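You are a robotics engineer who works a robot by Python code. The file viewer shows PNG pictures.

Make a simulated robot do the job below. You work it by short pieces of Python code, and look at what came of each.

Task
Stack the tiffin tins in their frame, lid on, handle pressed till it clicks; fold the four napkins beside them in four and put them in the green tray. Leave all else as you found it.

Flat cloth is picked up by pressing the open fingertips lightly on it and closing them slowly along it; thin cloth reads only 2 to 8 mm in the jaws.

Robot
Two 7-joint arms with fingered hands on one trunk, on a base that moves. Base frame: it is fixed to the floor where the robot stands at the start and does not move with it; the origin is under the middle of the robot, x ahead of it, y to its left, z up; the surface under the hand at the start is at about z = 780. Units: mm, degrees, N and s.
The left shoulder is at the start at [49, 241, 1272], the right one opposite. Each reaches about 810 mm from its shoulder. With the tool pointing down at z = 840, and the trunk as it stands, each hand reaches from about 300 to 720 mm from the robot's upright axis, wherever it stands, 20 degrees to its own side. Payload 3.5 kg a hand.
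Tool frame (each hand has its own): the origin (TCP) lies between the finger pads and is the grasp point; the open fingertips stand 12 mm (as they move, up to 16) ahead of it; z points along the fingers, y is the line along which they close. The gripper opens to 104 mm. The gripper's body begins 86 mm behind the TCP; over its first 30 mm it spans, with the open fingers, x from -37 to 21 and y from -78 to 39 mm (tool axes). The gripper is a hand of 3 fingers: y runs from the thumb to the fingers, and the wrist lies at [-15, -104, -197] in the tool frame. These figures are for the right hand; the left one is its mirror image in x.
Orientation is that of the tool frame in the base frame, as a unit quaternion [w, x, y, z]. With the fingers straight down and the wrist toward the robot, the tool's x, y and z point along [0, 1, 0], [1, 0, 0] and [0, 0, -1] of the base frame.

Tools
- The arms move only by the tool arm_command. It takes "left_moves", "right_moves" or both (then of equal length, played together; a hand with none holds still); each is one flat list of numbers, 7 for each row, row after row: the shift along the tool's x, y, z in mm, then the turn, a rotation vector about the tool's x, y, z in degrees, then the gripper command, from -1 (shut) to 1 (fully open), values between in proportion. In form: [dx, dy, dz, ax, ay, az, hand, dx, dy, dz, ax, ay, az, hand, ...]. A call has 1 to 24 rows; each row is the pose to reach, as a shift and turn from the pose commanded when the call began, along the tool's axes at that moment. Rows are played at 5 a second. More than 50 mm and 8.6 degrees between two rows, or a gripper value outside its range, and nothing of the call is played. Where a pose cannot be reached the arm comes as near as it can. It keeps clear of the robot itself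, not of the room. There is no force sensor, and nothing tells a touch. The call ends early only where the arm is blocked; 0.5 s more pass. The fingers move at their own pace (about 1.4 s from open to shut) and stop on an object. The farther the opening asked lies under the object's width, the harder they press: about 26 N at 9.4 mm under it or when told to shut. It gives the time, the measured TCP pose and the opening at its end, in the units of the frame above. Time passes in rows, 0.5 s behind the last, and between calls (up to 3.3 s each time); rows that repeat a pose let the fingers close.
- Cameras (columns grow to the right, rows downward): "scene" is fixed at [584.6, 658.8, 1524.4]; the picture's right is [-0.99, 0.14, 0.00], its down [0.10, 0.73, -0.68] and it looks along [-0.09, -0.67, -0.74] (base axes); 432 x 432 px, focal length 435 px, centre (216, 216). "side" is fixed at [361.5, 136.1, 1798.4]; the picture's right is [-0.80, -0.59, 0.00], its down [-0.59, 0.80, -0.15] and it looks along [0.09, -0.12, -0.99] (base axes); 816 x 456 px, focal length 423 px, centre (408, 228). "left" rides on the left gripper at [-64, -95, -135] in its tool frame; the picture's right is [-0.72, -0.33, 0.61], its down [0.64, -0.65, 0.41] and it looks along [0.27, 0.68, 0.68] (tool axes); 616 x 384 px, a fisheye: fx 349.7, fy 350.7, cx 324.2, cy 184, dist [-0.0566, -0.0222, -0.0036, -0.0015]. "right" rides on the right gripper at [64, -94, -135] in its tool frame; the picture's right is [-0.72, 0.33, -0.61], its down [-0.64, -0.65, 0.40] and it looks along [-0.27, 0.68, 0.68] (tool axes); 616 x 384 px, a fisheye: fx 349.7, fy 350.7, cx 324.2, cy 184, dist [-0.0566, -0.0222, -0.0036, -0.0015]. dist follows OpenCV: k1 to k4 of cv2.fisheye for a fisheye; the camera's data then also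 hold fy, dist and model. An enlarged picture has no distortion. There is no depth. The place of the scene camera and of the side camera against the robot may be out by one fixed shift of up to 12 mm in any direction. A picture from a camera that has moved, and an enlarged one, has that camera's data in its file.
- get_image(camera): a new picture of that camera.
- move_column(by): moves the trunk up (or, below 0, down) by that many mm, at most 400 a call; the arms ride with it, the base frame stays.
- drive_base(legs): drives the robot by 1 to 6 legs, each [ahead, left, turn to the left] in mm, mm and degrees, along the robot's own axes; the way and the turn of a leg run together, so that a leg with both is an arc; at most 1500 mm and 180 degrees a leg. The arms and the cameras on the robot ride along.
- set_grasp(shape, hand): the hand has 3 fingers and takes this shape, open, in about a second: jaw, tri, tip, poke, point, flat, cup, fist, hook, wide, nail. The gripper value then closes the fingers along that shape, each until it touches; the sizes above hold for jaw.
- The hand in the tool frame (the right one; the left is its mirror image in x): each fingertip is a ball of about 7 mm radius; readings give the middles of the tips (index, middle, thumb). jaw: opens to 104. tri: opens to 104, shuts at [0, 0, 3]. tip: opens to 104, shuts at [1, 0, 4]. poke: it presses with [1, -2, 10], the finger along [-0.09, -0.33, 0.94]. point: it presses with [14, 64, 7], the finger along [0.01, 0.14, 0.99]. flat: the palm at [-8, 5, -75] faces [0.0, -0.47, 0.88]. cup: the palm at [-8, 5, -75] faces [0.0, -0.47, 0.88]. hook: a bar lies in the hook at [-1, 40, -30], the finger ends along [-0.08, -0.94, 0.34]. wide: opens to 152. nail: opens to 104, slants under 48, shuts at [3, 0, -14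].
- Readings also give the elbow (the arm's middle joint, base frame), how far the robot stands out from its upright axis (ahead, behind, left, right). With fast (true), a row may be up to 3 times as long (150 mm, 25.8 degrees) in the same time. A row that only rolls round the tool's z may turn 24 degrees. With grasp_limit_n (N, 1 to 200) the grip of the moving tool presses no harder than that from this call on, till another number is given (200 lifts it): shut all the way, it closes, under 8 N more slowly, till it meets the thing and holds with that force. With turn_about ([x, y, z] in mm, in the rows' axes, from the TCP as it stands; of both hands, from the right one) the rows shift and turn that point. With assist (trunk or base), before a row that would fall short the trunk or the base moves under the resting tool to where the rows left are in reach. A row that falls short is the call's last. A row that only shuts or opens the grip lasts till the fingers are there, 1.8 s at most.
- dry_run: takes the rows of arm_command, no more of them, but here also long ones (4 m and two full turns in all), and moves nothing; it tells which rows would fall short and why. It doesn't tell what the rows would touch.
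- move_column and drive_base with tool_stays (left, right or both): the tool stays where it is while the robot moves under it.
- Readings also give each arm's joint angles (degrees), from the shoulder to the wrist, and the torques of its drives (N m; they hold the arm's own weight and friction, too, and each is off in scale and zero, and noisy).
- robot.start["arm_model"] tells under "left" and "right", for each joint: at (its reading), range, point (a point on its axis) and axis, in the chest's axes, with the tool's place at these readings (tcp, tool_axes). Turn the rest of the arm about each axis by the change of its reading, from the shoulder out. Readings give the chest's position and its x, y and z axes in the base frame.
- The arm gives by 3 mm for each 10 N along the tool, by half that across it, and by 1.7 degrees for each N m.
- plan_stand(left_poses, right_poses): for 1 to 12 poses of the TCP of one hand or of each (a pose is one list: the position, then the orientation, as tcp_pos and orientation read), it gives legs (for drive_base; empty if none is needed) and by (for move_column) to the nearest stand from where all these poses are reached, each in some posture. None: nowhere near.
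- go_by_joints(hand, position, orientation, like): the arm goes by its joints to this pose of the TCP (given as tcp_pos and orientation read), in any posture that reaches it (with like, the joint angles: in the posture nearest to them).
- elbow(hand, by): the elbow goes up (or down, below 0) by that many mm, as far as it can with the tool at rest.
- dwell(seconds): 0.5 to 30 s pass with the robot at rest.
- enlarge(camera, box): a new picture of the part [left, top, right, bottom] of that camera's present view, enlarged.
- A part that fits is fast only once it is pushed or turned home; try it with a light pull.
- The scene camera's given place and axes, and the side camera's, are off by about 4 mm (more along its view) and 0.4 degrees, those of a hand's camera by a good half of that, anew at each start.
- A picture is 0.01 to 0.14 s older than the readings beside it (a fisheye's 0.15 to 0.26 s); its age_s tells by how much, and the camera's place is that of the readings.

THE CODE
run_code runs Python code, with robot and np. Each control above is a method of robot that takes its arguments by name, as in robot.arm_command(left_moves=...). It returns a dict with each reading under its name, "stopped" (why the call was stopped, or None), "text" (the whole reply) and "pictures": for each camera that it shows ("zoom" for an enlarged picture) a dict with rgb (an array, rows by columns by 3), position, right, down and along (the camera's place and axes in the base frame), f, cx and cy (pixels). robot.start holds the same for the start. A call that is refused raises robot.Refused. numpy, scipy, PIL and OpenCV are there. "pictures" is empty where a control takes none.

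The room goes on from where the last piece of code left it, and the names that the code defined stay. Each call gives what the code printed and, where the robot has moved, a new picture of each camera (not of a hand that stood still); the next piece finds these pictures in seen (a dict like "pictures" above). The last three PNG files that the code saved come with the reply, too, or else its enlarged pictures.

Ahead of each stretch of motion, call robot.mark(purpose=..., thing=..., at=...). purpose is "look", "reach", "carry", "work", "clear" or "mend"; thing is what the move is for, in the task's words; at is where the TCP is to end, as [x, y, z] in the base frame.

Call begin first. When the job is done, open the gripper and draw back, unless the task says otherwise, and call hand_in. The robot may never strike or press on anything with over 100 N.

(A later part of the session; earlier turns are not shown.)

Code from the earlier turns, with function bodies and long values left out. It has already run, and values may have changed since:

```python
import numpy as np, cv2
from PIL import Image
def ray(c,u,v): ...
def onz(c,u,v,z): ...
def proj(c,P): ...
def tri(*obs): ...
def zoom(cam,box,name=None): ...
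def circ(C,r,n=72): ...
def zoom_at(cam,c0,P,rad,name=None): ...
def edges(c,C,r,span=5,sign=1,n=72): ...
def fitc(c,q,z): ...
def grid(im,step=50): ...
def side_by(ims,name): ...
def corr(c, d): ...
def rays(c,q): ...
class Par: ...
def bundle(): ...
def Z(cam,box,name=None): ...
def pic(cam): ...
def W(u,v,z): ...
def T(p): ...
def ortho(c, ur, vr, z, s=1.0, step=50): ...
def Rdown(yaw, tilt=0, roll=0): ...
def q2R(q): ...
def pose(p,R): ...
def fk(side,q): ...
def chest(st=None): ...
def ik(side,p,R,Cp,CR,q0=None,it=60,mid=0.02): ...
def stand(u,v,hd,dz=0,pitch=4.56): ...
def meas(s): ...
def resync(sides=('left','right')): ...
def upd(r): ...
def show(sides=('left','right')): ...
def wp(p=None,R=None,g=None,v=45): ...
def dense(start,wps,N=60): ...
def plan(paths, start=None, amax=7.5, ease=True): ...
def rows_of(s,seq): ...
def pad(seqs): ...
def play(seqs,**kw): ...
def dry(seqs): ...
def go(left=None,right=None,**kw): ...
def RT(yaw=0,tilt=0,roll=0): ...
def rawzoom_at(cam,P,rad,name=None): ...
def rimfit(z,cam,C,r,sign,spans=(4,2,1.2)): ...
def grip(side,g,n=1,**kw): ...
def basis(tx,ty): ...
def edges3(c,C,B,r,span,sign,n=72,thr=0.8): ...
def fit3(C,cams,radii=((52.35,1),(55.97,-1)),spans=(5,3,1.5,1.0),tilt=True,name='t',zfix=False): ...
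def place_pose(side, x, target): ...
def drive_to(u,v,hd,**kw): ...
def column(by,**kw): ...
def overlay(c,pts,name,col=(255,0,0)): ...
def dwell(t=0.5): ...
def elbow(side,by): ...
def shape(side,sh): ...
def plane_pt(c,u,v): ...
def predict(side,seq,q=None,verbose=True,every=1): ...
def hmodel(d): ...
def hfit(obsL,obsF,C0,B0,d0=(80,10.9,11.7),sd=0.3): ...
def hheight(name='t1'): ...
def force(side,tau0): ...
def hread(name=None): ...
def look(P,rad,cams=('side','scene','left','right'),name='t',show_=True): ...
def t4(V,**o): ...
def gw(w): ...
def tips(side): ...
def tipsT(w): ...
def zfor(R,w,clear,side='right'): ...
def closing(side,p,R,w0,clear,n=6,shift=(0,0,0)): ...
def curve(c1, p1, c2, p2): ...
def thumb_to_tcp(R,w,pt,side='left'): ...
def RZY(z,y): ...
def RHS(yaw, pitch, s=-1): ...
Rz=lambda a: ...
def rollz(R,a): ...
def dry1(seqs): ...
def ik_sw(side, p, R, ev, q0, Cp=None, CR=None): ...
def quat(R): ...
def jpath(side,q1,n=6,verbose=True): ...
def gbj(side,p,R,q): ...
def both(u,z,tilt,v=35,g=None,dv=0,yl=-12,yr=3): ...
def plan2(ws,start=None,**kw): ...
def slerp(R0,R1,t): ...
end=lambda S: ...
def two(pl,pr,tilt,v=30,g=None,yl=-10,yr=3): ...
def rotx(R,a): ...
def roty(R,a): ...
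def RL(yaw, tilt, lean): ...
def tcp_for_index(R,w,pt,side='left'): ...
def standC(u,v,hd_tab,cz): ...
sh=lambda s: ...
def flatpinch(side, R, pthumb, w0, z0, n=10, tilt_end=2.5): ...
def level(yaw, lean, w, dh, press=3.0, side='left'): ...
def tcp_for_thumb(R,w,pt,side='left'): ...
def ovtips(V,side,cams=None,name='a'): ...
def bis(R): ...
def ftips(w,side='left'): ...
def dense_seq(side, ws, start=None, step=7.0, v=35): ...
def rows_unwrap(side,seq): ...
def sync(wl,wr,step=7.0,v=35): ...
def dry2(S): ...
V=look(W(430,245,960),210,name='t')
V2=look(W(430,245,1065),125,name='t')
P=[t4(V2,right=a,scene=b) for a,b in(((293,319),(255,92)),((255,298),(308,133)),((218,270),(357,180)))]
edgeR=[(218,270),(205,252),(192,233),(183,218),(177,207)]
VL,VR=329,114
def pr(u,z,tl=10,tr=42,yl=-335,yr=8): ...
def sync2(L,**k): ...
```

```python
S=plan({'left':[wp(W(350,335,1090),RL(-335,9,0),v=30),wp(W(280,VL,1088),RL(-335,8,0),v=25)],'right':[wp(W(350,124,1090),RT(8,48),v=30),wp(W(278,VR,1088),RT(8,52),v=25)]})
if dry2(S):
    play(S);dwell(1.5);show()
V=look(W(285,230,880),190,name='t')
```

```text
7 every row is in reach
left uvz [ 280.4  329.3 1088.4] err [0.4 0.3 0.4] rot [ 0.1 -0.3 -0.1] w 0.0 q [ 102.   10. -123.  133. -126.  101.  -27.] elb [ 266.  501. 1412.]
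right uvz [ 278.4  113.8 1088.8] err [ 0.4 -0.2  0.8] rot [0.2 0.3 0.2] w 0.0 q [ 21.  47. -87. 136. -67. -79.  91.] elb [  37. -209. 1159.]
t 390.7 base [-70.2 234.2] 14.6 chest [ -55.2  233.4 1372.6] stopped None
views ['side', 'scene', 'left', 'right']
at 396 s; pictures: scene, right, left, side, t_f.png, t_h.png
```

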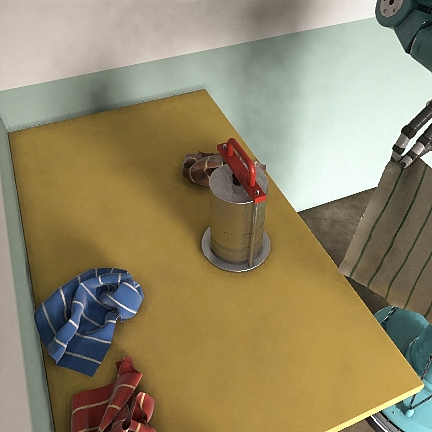

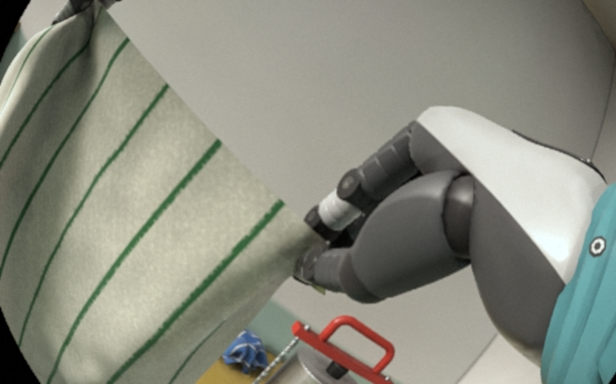

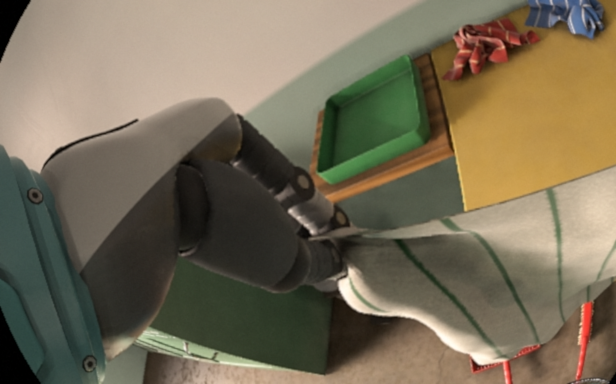

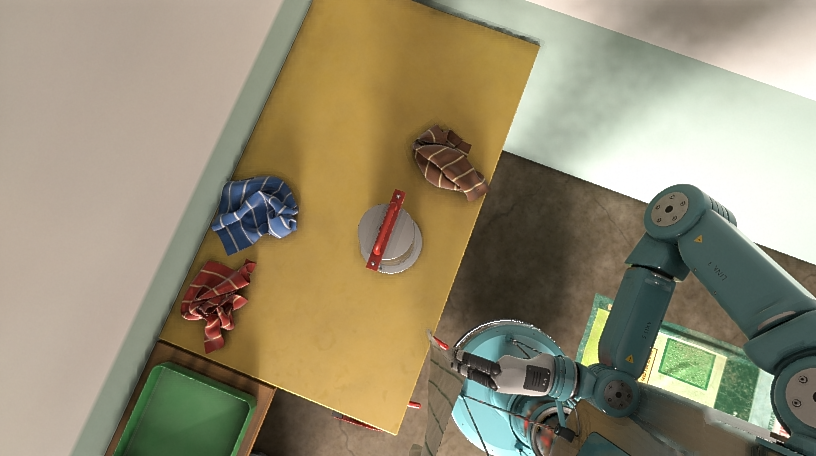

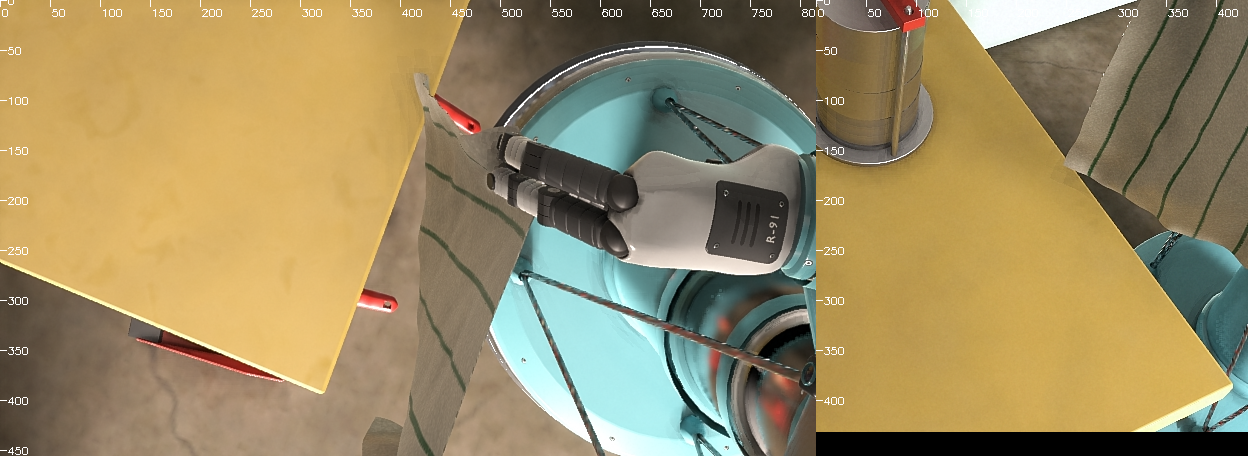

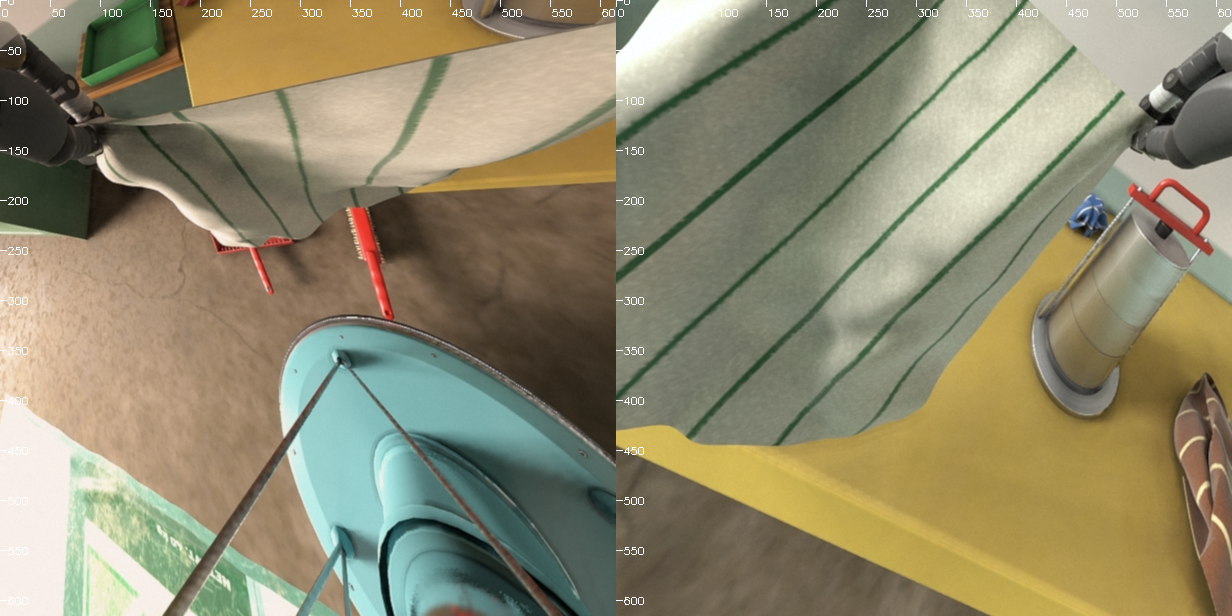

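```python
print(t4(V,side=(415,73),scene=(248,166)))
def two2(pl,pr_,tl=9,tr=50,v=25,g=None,yl=-335,yr=8): return wp(W(*pl),RL(yl,tl,0),g,v),wp(W(*pr_),RT(yr,tr),g,v)
def plan2L(ws,start=None):
    return plan2(ws,start=start)
ws=[two2((286,VL-1,1080),(255,VR+1,1082),tr=54,v=14,yr=0),two2((288,VL-1,1040),(258,VR+1,1040),tr=52,v=18,yr=0)]
S=plan2(ws)
if dry2(S):
    play(S);dwell(0.5);show()
V=look(W(285,230,800),170,name='t')
```

```text
(array([323.6, 106.3, 802.8]), array([0.4, 0.4]))
6 right hand would fall short: row 2, 3, 4 (row 2: the arm would meet the robot's body; short by 7.0 mm and 3.0 degrees; another posture of the arm reaches the last pose; with assist the robot looks for a place from which the rows are in reach)
views ['side', 'scene', 'left', 'right']
at 397 s; pictures: scene, side, t_f.png, t_h.png
```

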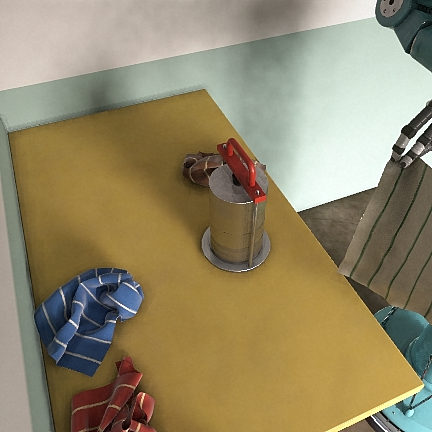

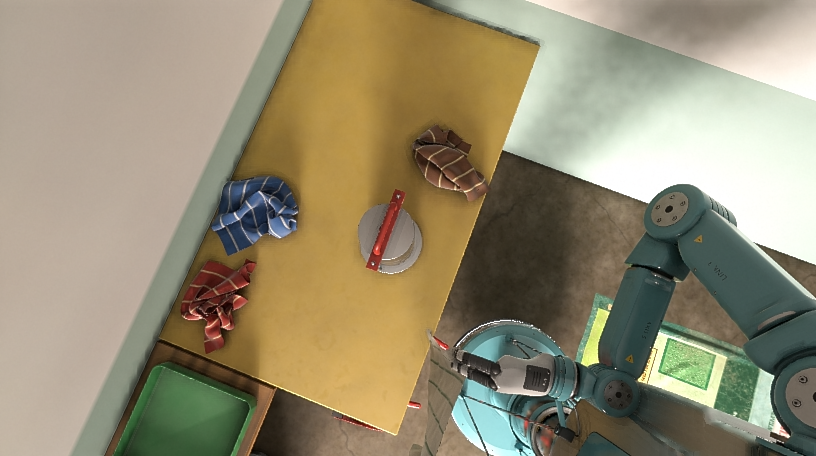

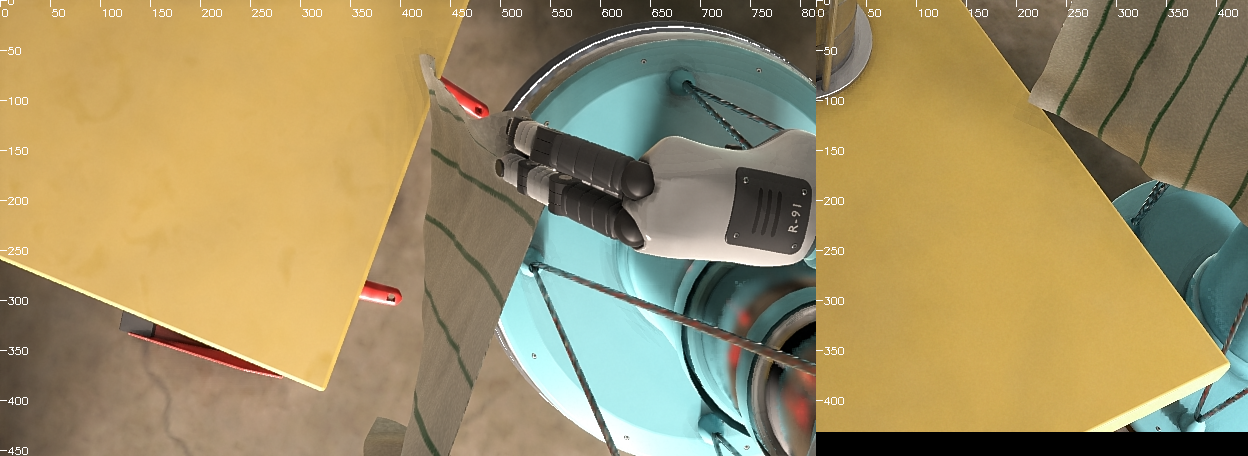

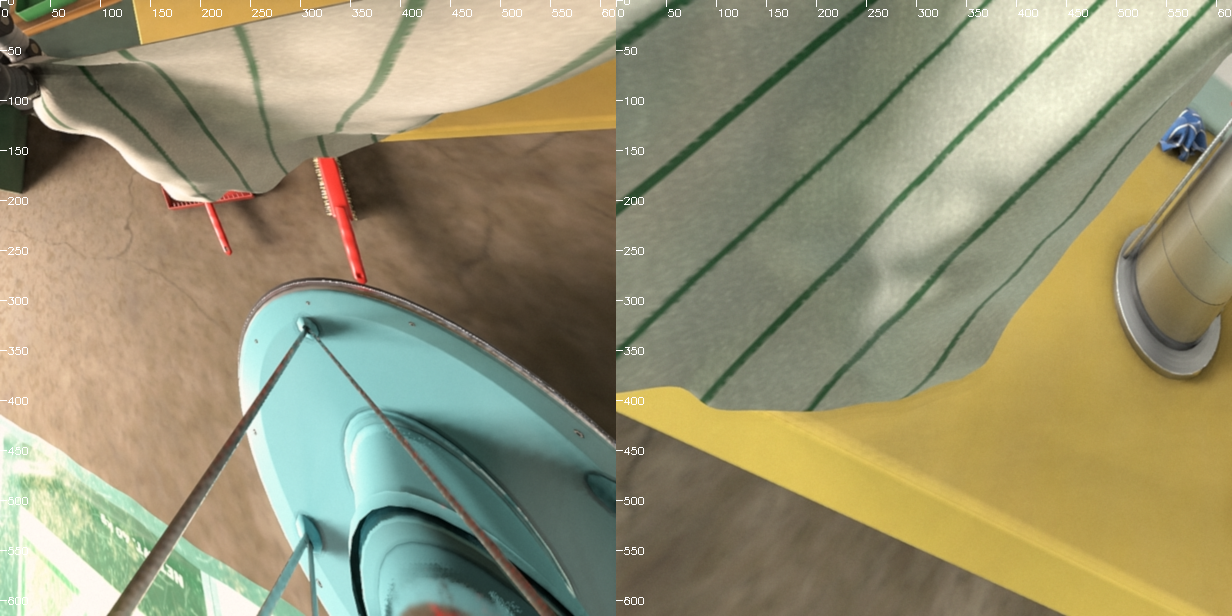

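```python
for ur,tr,yr in((262,40,10),(258,42,18),(255,45,25),(262,45,12),(255,35,20)):
    ws=[two2((284,VL-1,1078),(ur,VR+1,1078),tr=tr,v=14,yr=yr),two2((286,VL-1,1040),(ur+2,VR+1,1040),tr=tr,v=18,yr=yr)]
    S=plan2(ws);print(ur,tr,yr,end=' ');dry2(S)
```

```text
262 40 10 5 every row is in reach
258 42 18 6 every row is in reach
255 45 25 6 every row is in reach
262 45 12 5 every row is in reach
255 35 20 6 right hand would fall short: row 3 (row 3: joint 4 at its end (1 is at the shoulder); short by 7.0 mm and 6.0 degrees; another posture of the arm reaches the last pose; with assist the robot looks for a place from which the rows are in reach)
at 397 s; pictures: scene, side
```

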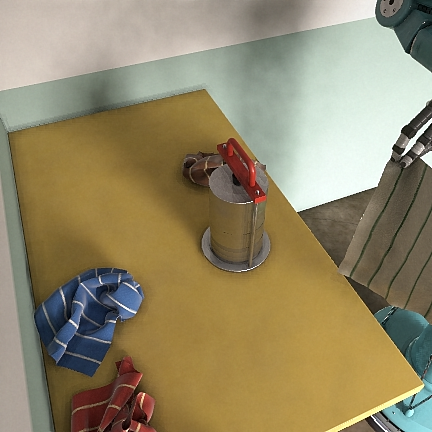

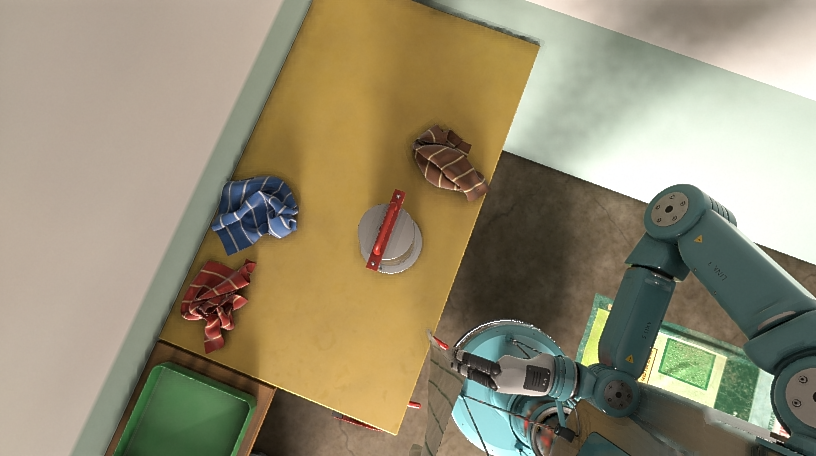

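```python
ws=[two2((286,VL-1,1080),(259,VR+1,1080),tr=41,v=12,yr=12),two2((288,VL-1,1040),(260,VR+1,1040),tr=41,v=16,yr=12)]
S=plan2(ws)
if dry2(S):
    play(S);dwell(0.5);show()
V=look(W(285,230,800),170,name='t')
```

```text
6 every row is in reach
left uvz [ 288.   328.3 1040.4] err [0.  0.3 0.4] rot [-0.   0.  -0.1] w 0.0 q [  96.    7. -129.  127. -133.   99.  -25.] elb [ 269.  489. 1378.]
right uvz [ 260.1  114.8 1041.3] err [ 0.1 -0.2  1.3] rot [-0.1  0.2 -0.1] w 0.0 q [ 20.  49. -86. 135. -58. -74.  90.] elb [  30. -218. 1165.]
t 399.1 base [-70.2 234.2] 14.6 chest [ -55.2  233.4 1372.6] stopped None
views ['side', 'scene', 'left', 'right']
at 399 s; pictures: scene, right, left, side, t_f.png, t_h.png
```

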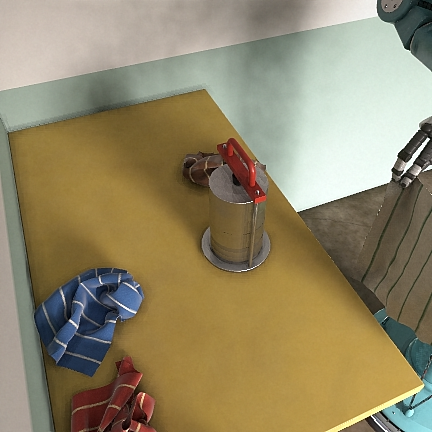

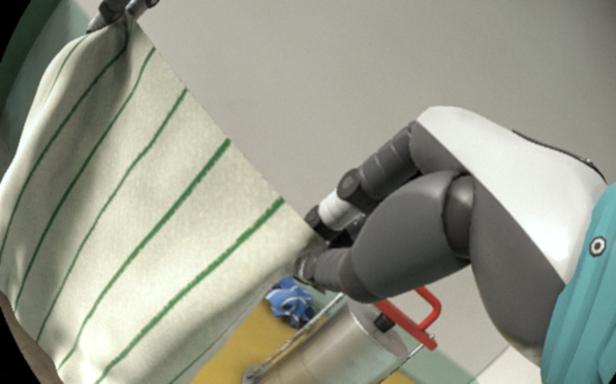

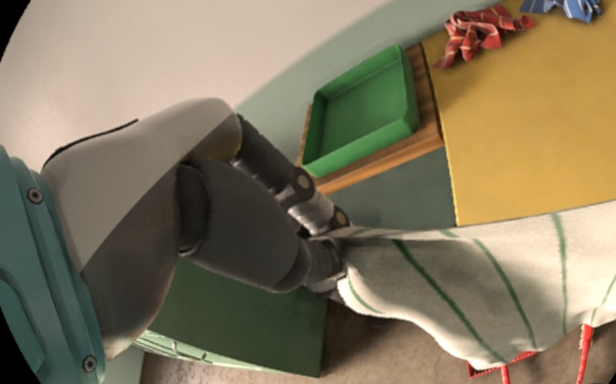

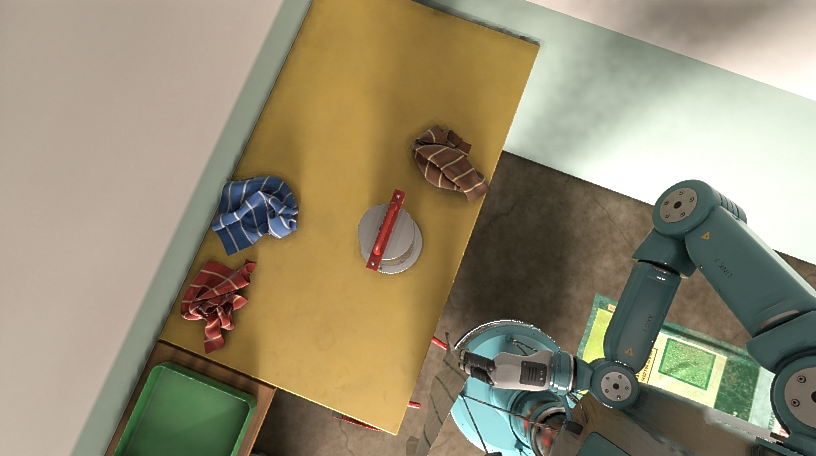

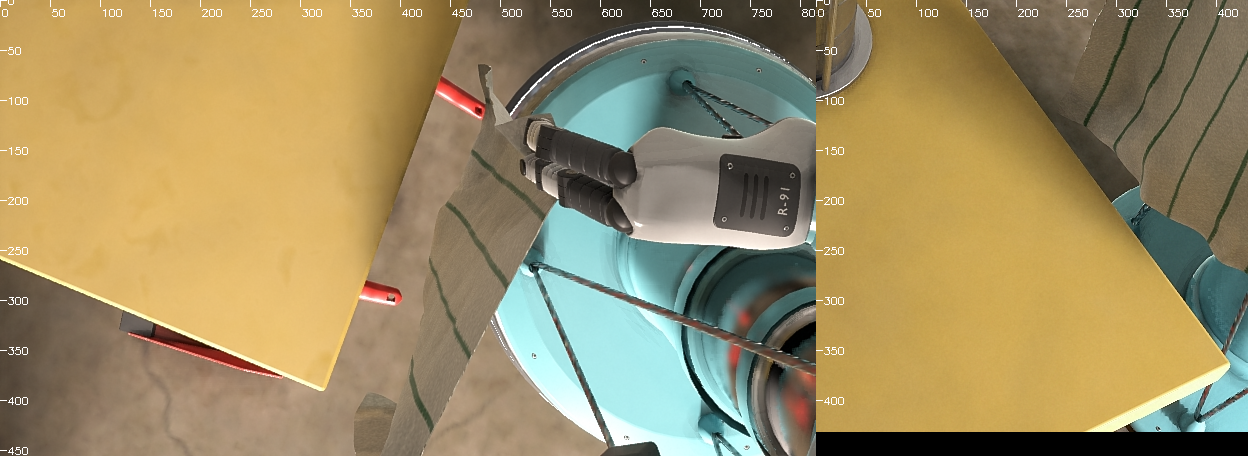

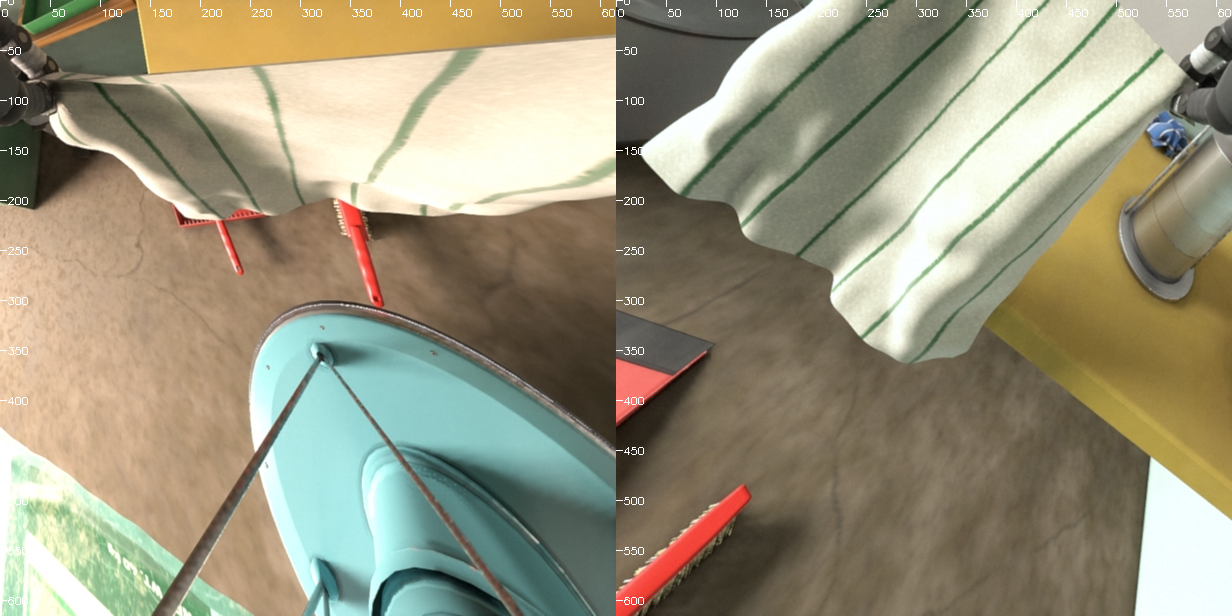

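```python
ws=[two2((345,VL,1030),(335,VR,1030),tr=42,v=24,yr=10),two2((392,VL,1003),(390,VR,1003),tr=42,v=22),two2((432,VL,950),(432,VR,950),tr=40,v=24),two2((470,VL,885),(470,VR,885),tr=40,v=24)]
S=plan2(ws);o=predict('right',S['right'],verbose=False);print(min(x[4] for x in o))
if dry2(S) and min(x[4] for x in o)>80:
    play(S);dwell(0.5);show()
V=look(W(370,232,800),190,name='t')
Image.fromarray(np.hstack([ortho(V['side'],(240,520),(50,420),782,2,50),ortho(V['scene'],(240,520),(50,420),782,2,50)])).save('a.png')
```

```text
97.96769189784348
13 every row is in reach
left uvz [470.2 328.8 885.9] err [ 0.2 -0.2  0.9] rot [-0.   0.  -0.1] w 0.0 q [  72.    4. -127.   65. -147.   65.  -55.] elb [ 245.  469. 1252.]
right uvz [469.7 114.  886.2] err [-0.3  0.   1.2] rot [ 0.1 -0.1  0. ] w 0.0 q [ 34.  24. -80.  69. -60. -46. 120.] elb [ 117. -104. 1130.]
t 403.2 base [-70.2 234.2] 14.6 chest [ -55.2  233.4 1372.4] stopped None
views ['side', 'scene', 'left', 'right']
at 408 s; pictures: scene, right, left, side, t_f.png, t_h.png, a.png
```

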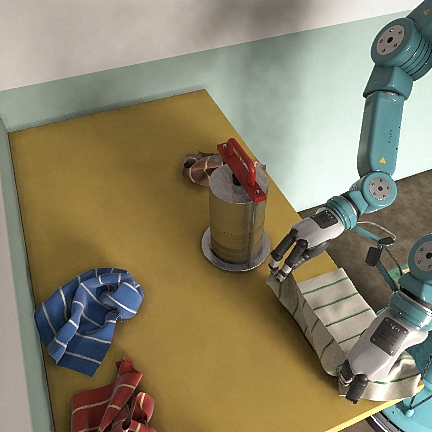

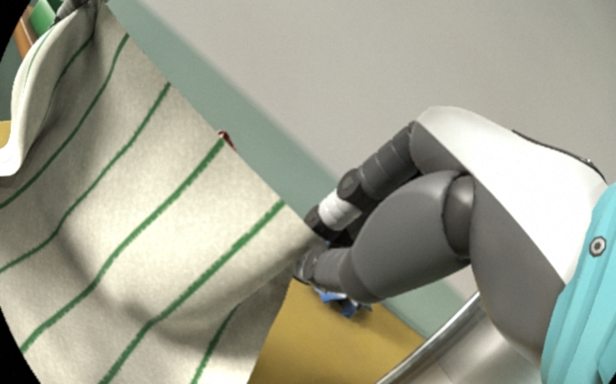

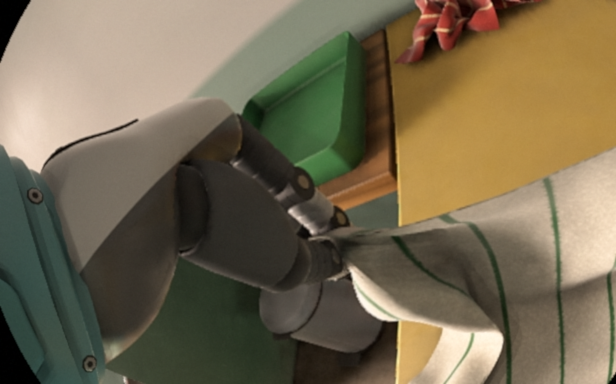

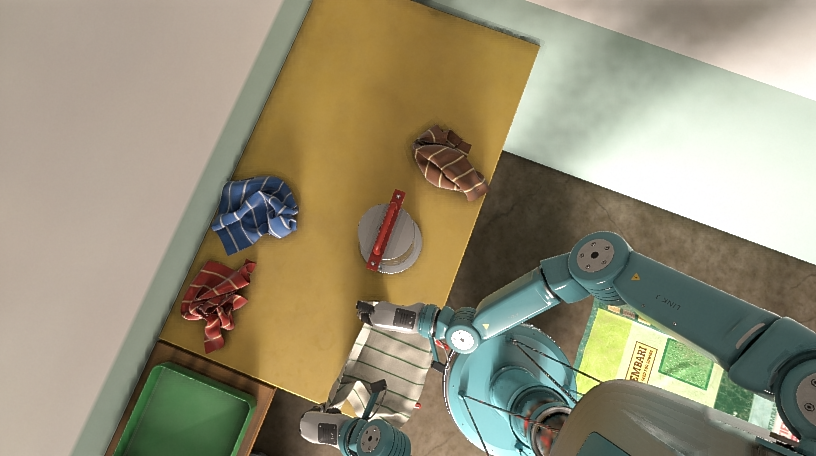

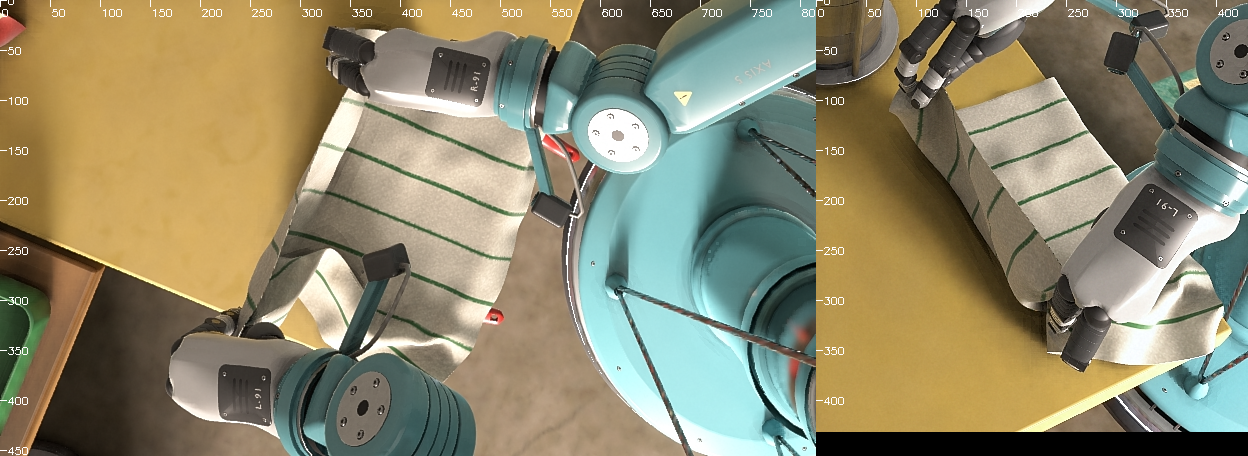

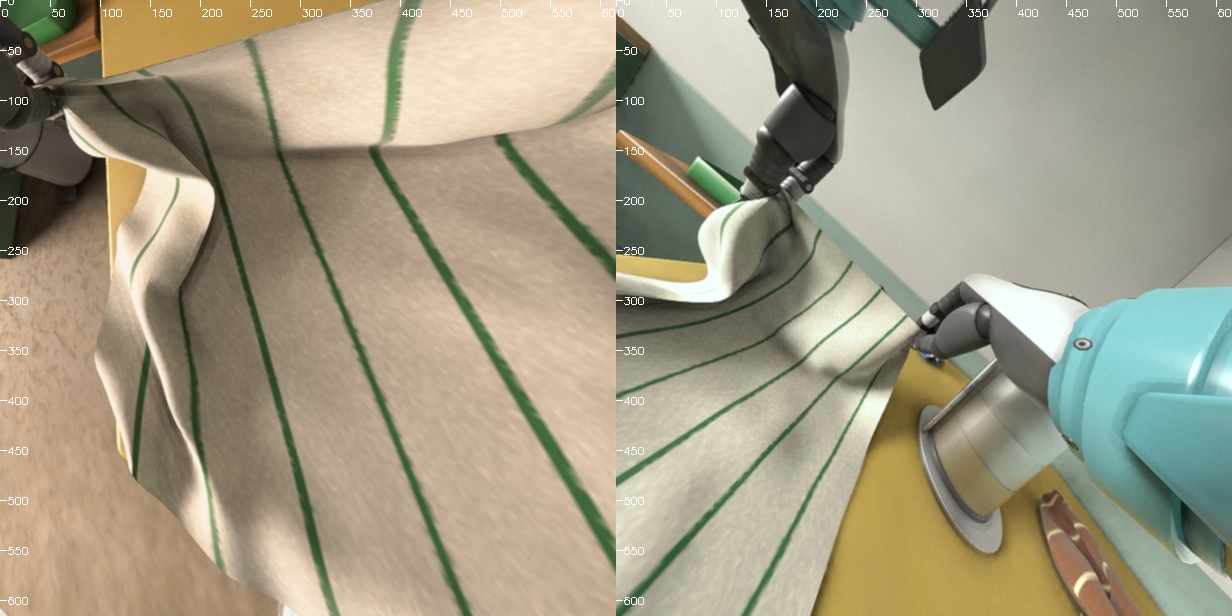

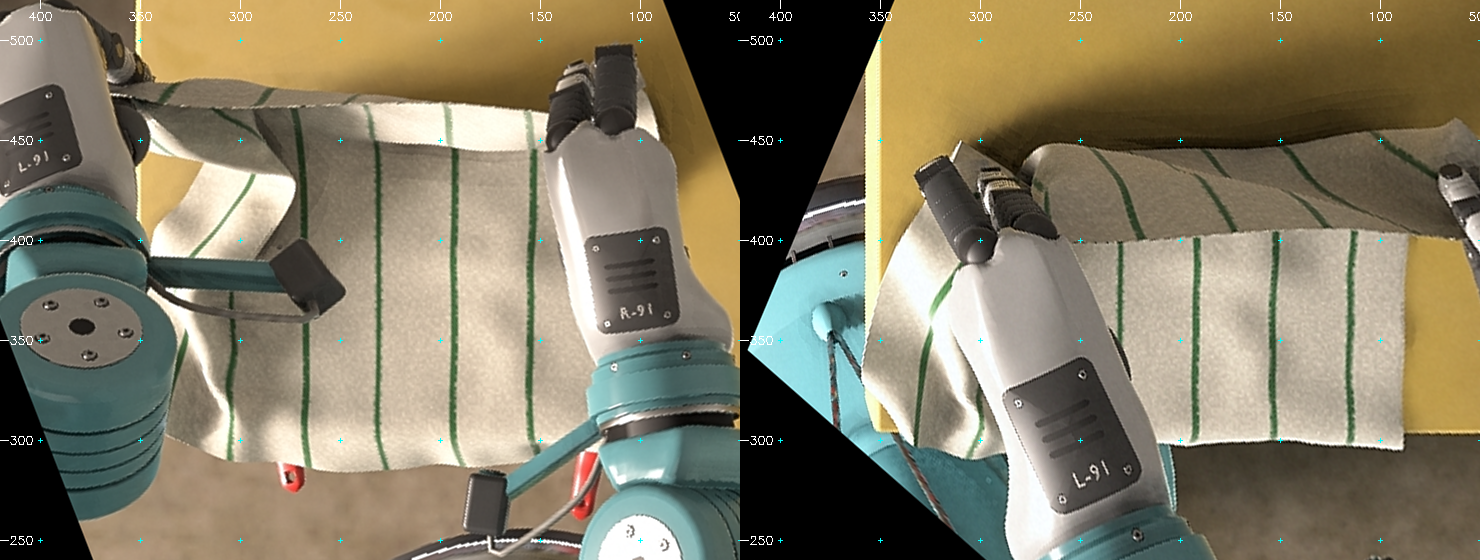

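```python
ws=[two2((425,VL+2,960),(425,VR+2,960),tr=41,v=28,yl=-350,tl=0),two2((370,VL+4,1020),(368,VR+4,1020),tr=42,v=28,yl=-362,tl=-8),two2((305,VL+6,1042),(298,VR+6,1042),tr=42,v=24,yl=-366,tl=-10,yr=8)]
S=plan2(ws);o=predict('left',S['left'],every=3)
robot.mark(purpose='mend',thing='white napkin: pleat in the left margin',at=[float(x) for x in ws[-1][0]['p']])
if dry2(S):
    play(S);dwell(1.0);show()
V=look(W(300,260,880),190,name='t')
```

```text
l 0 [463. 329. 899.] e 0.0 mg 17 elb [ 250.  484. 1267.] wr [ 338.  294. 1081.] frame 306 [  75.    7. -127.   71. -147.   65.  -56.]
l 3 [423. 331. 963.] e 0.0 mg 20 elb [ 259.  542. 1333.] wr [ 318.  329. 1161.] frame 321 [  88.   18. -127.   95. -141.   62.  -65.]
l 6 [ 372.  333. 1019.] e 0.0 mg 20 elb [ 251.  577. 1386.] wr [ 296.  350. 1228.] frame 334 [  98.   25. -127.  110. -131.   58.  -77.]
l 9 [ 315.  335. 1041.] e 0.0 mg 20 elb [ 243.  593. 1403.] wr [ 248.  357. 1253.] frame 359 [ 102.   28. -127.  123. -132.   62.  -75.]
l 10 [ 305.  335. 1042.] e 0.0 mg 19 elb [ 242.  594. 1403.] wr [ 238.  357. 1254.] frame 364 [ 102.   28. -127.  125. -132.   63.  -73.]
11 every row is in reach
left uvz [ 305.2  335.5 1042.6] err [0.2 0.5 0.6] rot [ 0.3 -0.3  0.1] w 0.0 q [  98.   30. -122.  125. -133.   67.  -76.] elb [ 240.  604. 1386.]
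right uvz [ 298.2  119.8 1043. ] err [ 0.2 -0.2  1. ] rot [ 0.  0. -0.] w 0.0 q [ 23.  44. -84. 131. -53. -76.  89.] elb [  51. -199. 1154.]
t 413.7 base [-70.2 234.2] 14.6 chest [ -55.3  233.3 1372. ] stopped None
views ['side', 'scene', 'left', 'right']
at 415 s; pictures: scene, right, left, side, t_f.png, t_h.png
```

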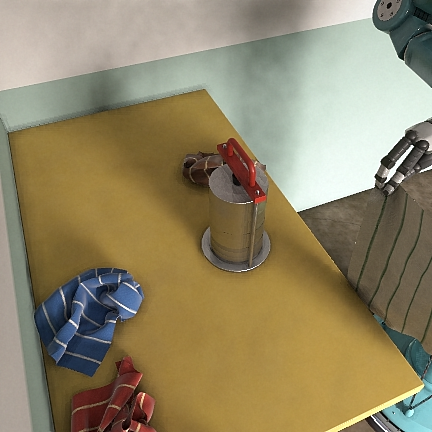

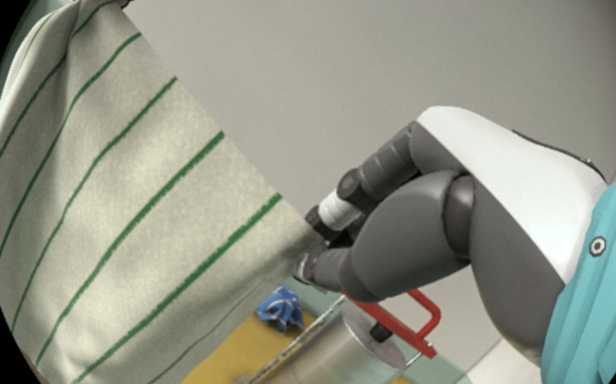

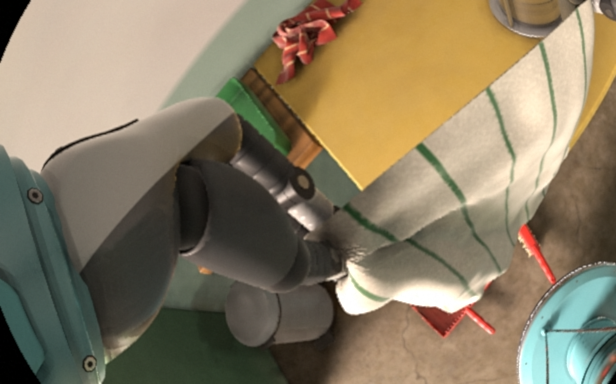

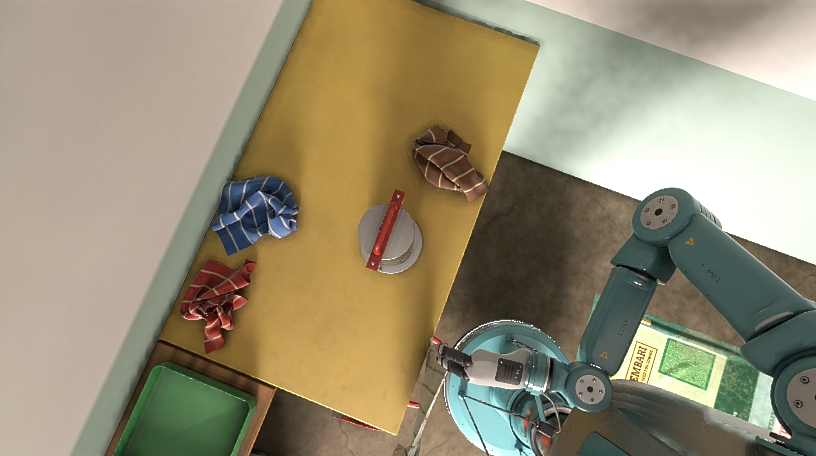

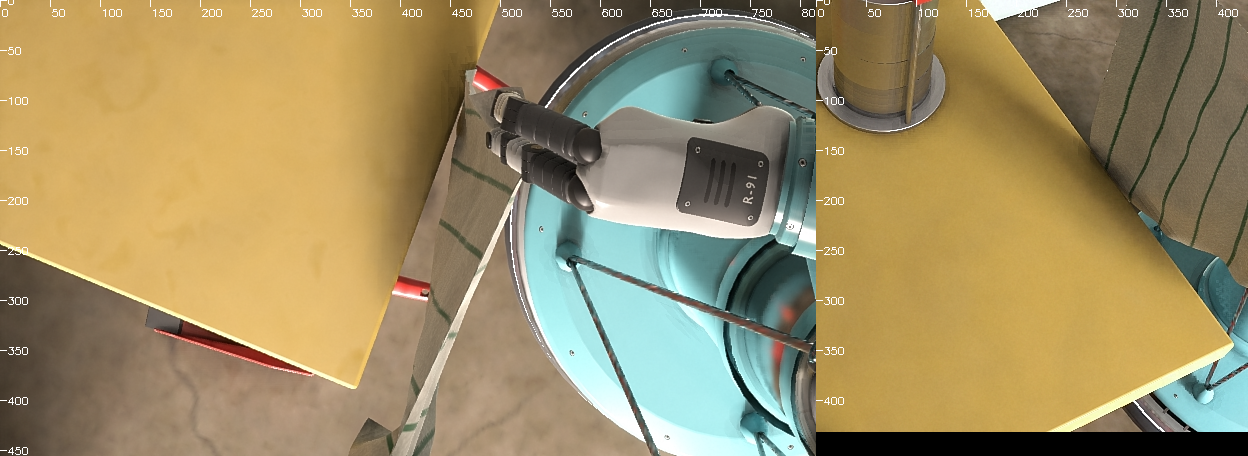

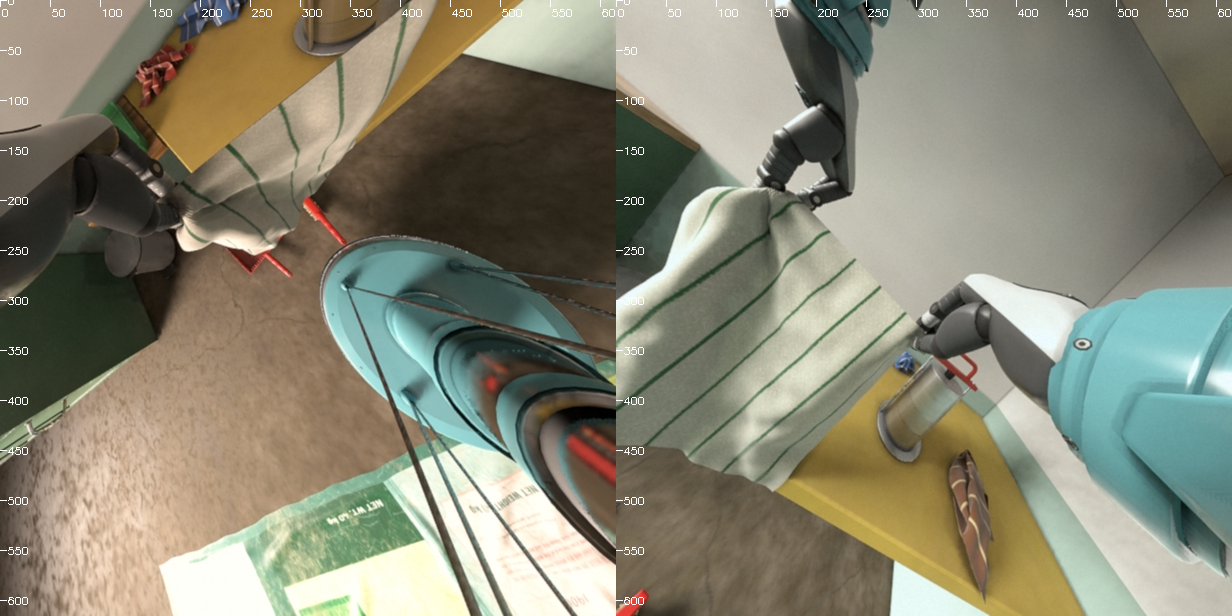

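```python
V=look(W(300,350,1000),75,cams=('left','right','side','scene'),name='t')
V2=look(W(290,350,810),90,cams=('left','right','side','scene'),name='u')
```

```text
views ['left', 'right', 'side']
views ['left', 'right', 'side', 'scene']
at 415 s; pictures: t_h.png, u_f.png, u_h.png
```

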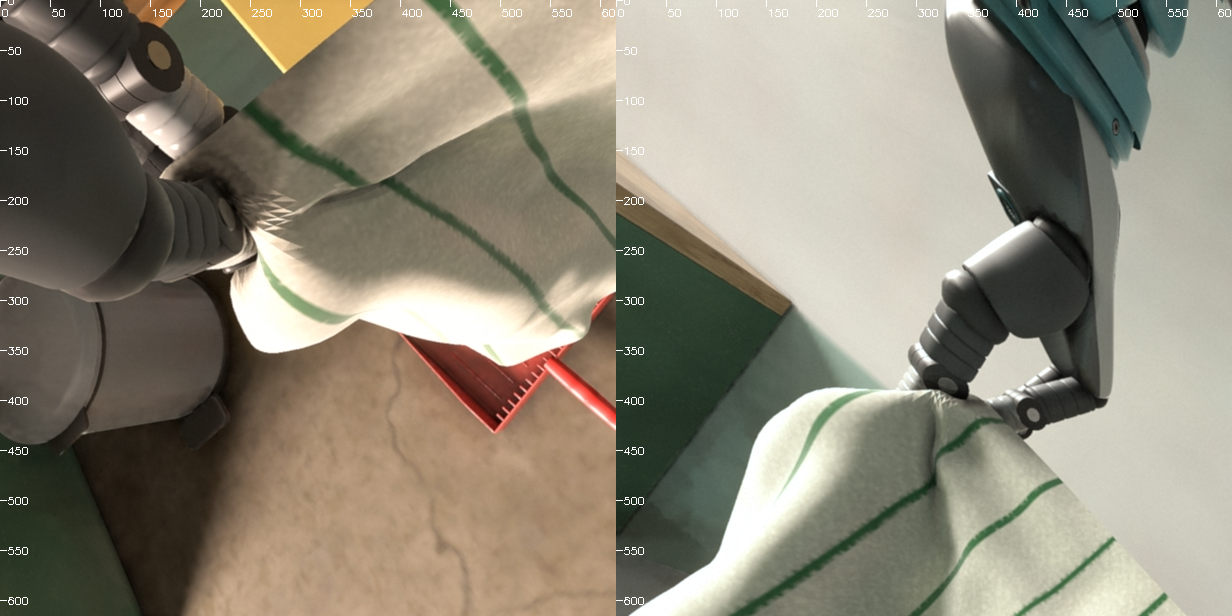

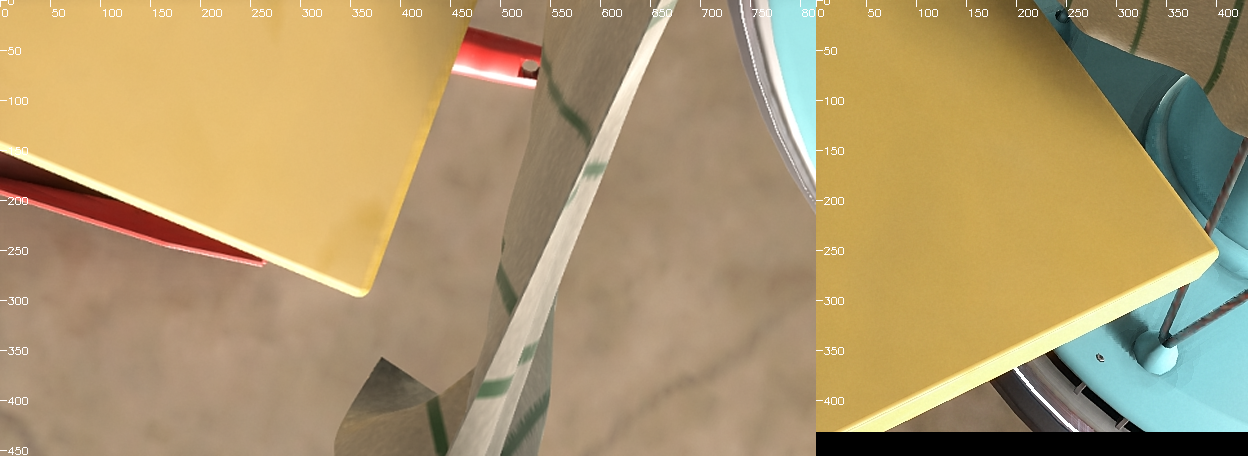

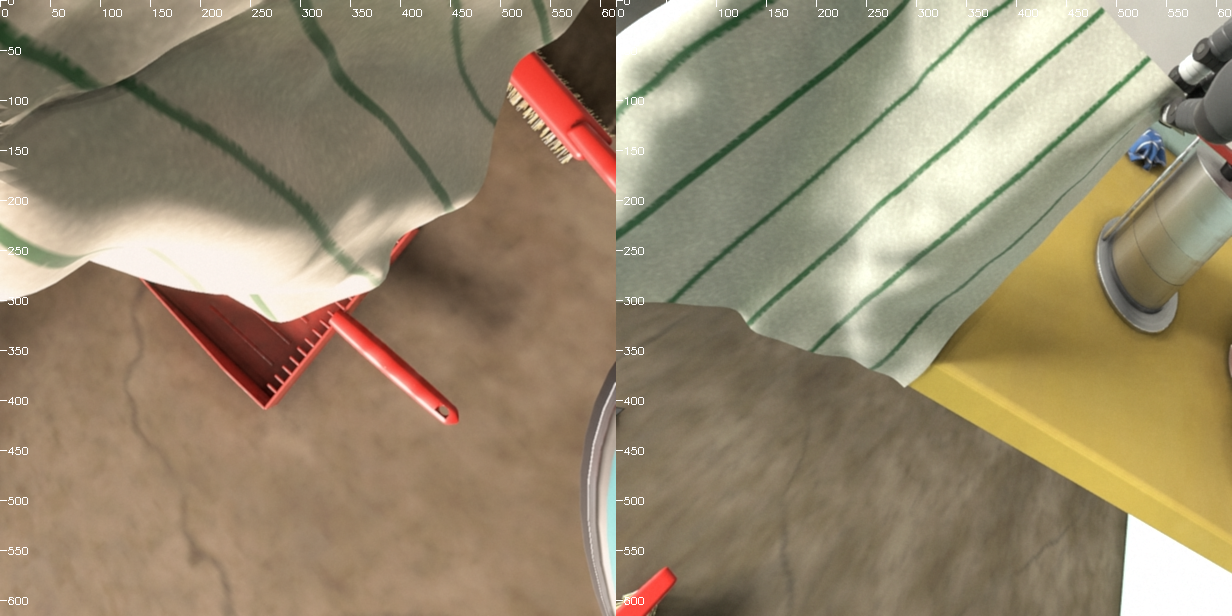

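```python
Rl2=RL(-358,-4,20)
S=plan({'left':[wp(W(303,343,1043),Rl2,v=15)],'right':[wp(W(298,128,1042),v=15)]},amax=5)
if dry2(S):
    play(S);dwell(1.0);show()
V2=look(W(290,340,850),130,cams=('left','right','side','scene'),name='u')
```

```text
6 every row is in reach
left uvz [ 303.1  342.9 1043.6] err [ 0.1 -0.1  0.6] rot [-0.1 -0.2 -0.1] w 0.0 q [  98.   14. -124.  121. -127.   90.  -69.] elb [ 266.  520. 1387.]
right uvz [ 298.1  127.9 1042.6] err [ 0.1 -0.1  0.6] rot [ 0.  0. -0.] w 0.0 q [ 23.  43. -84. 130. -53. -76.  88.] elb [  53. -191. 1148.]
t 417.8 base [-70.2 234.2] 14.6 chest [ -55.3  233.3 1372. ] stopped None
views ['left', 'right', 'side', 'scene']
at 421 s; pictures: scene, right, left, side, u_f.png, u_h.png
```

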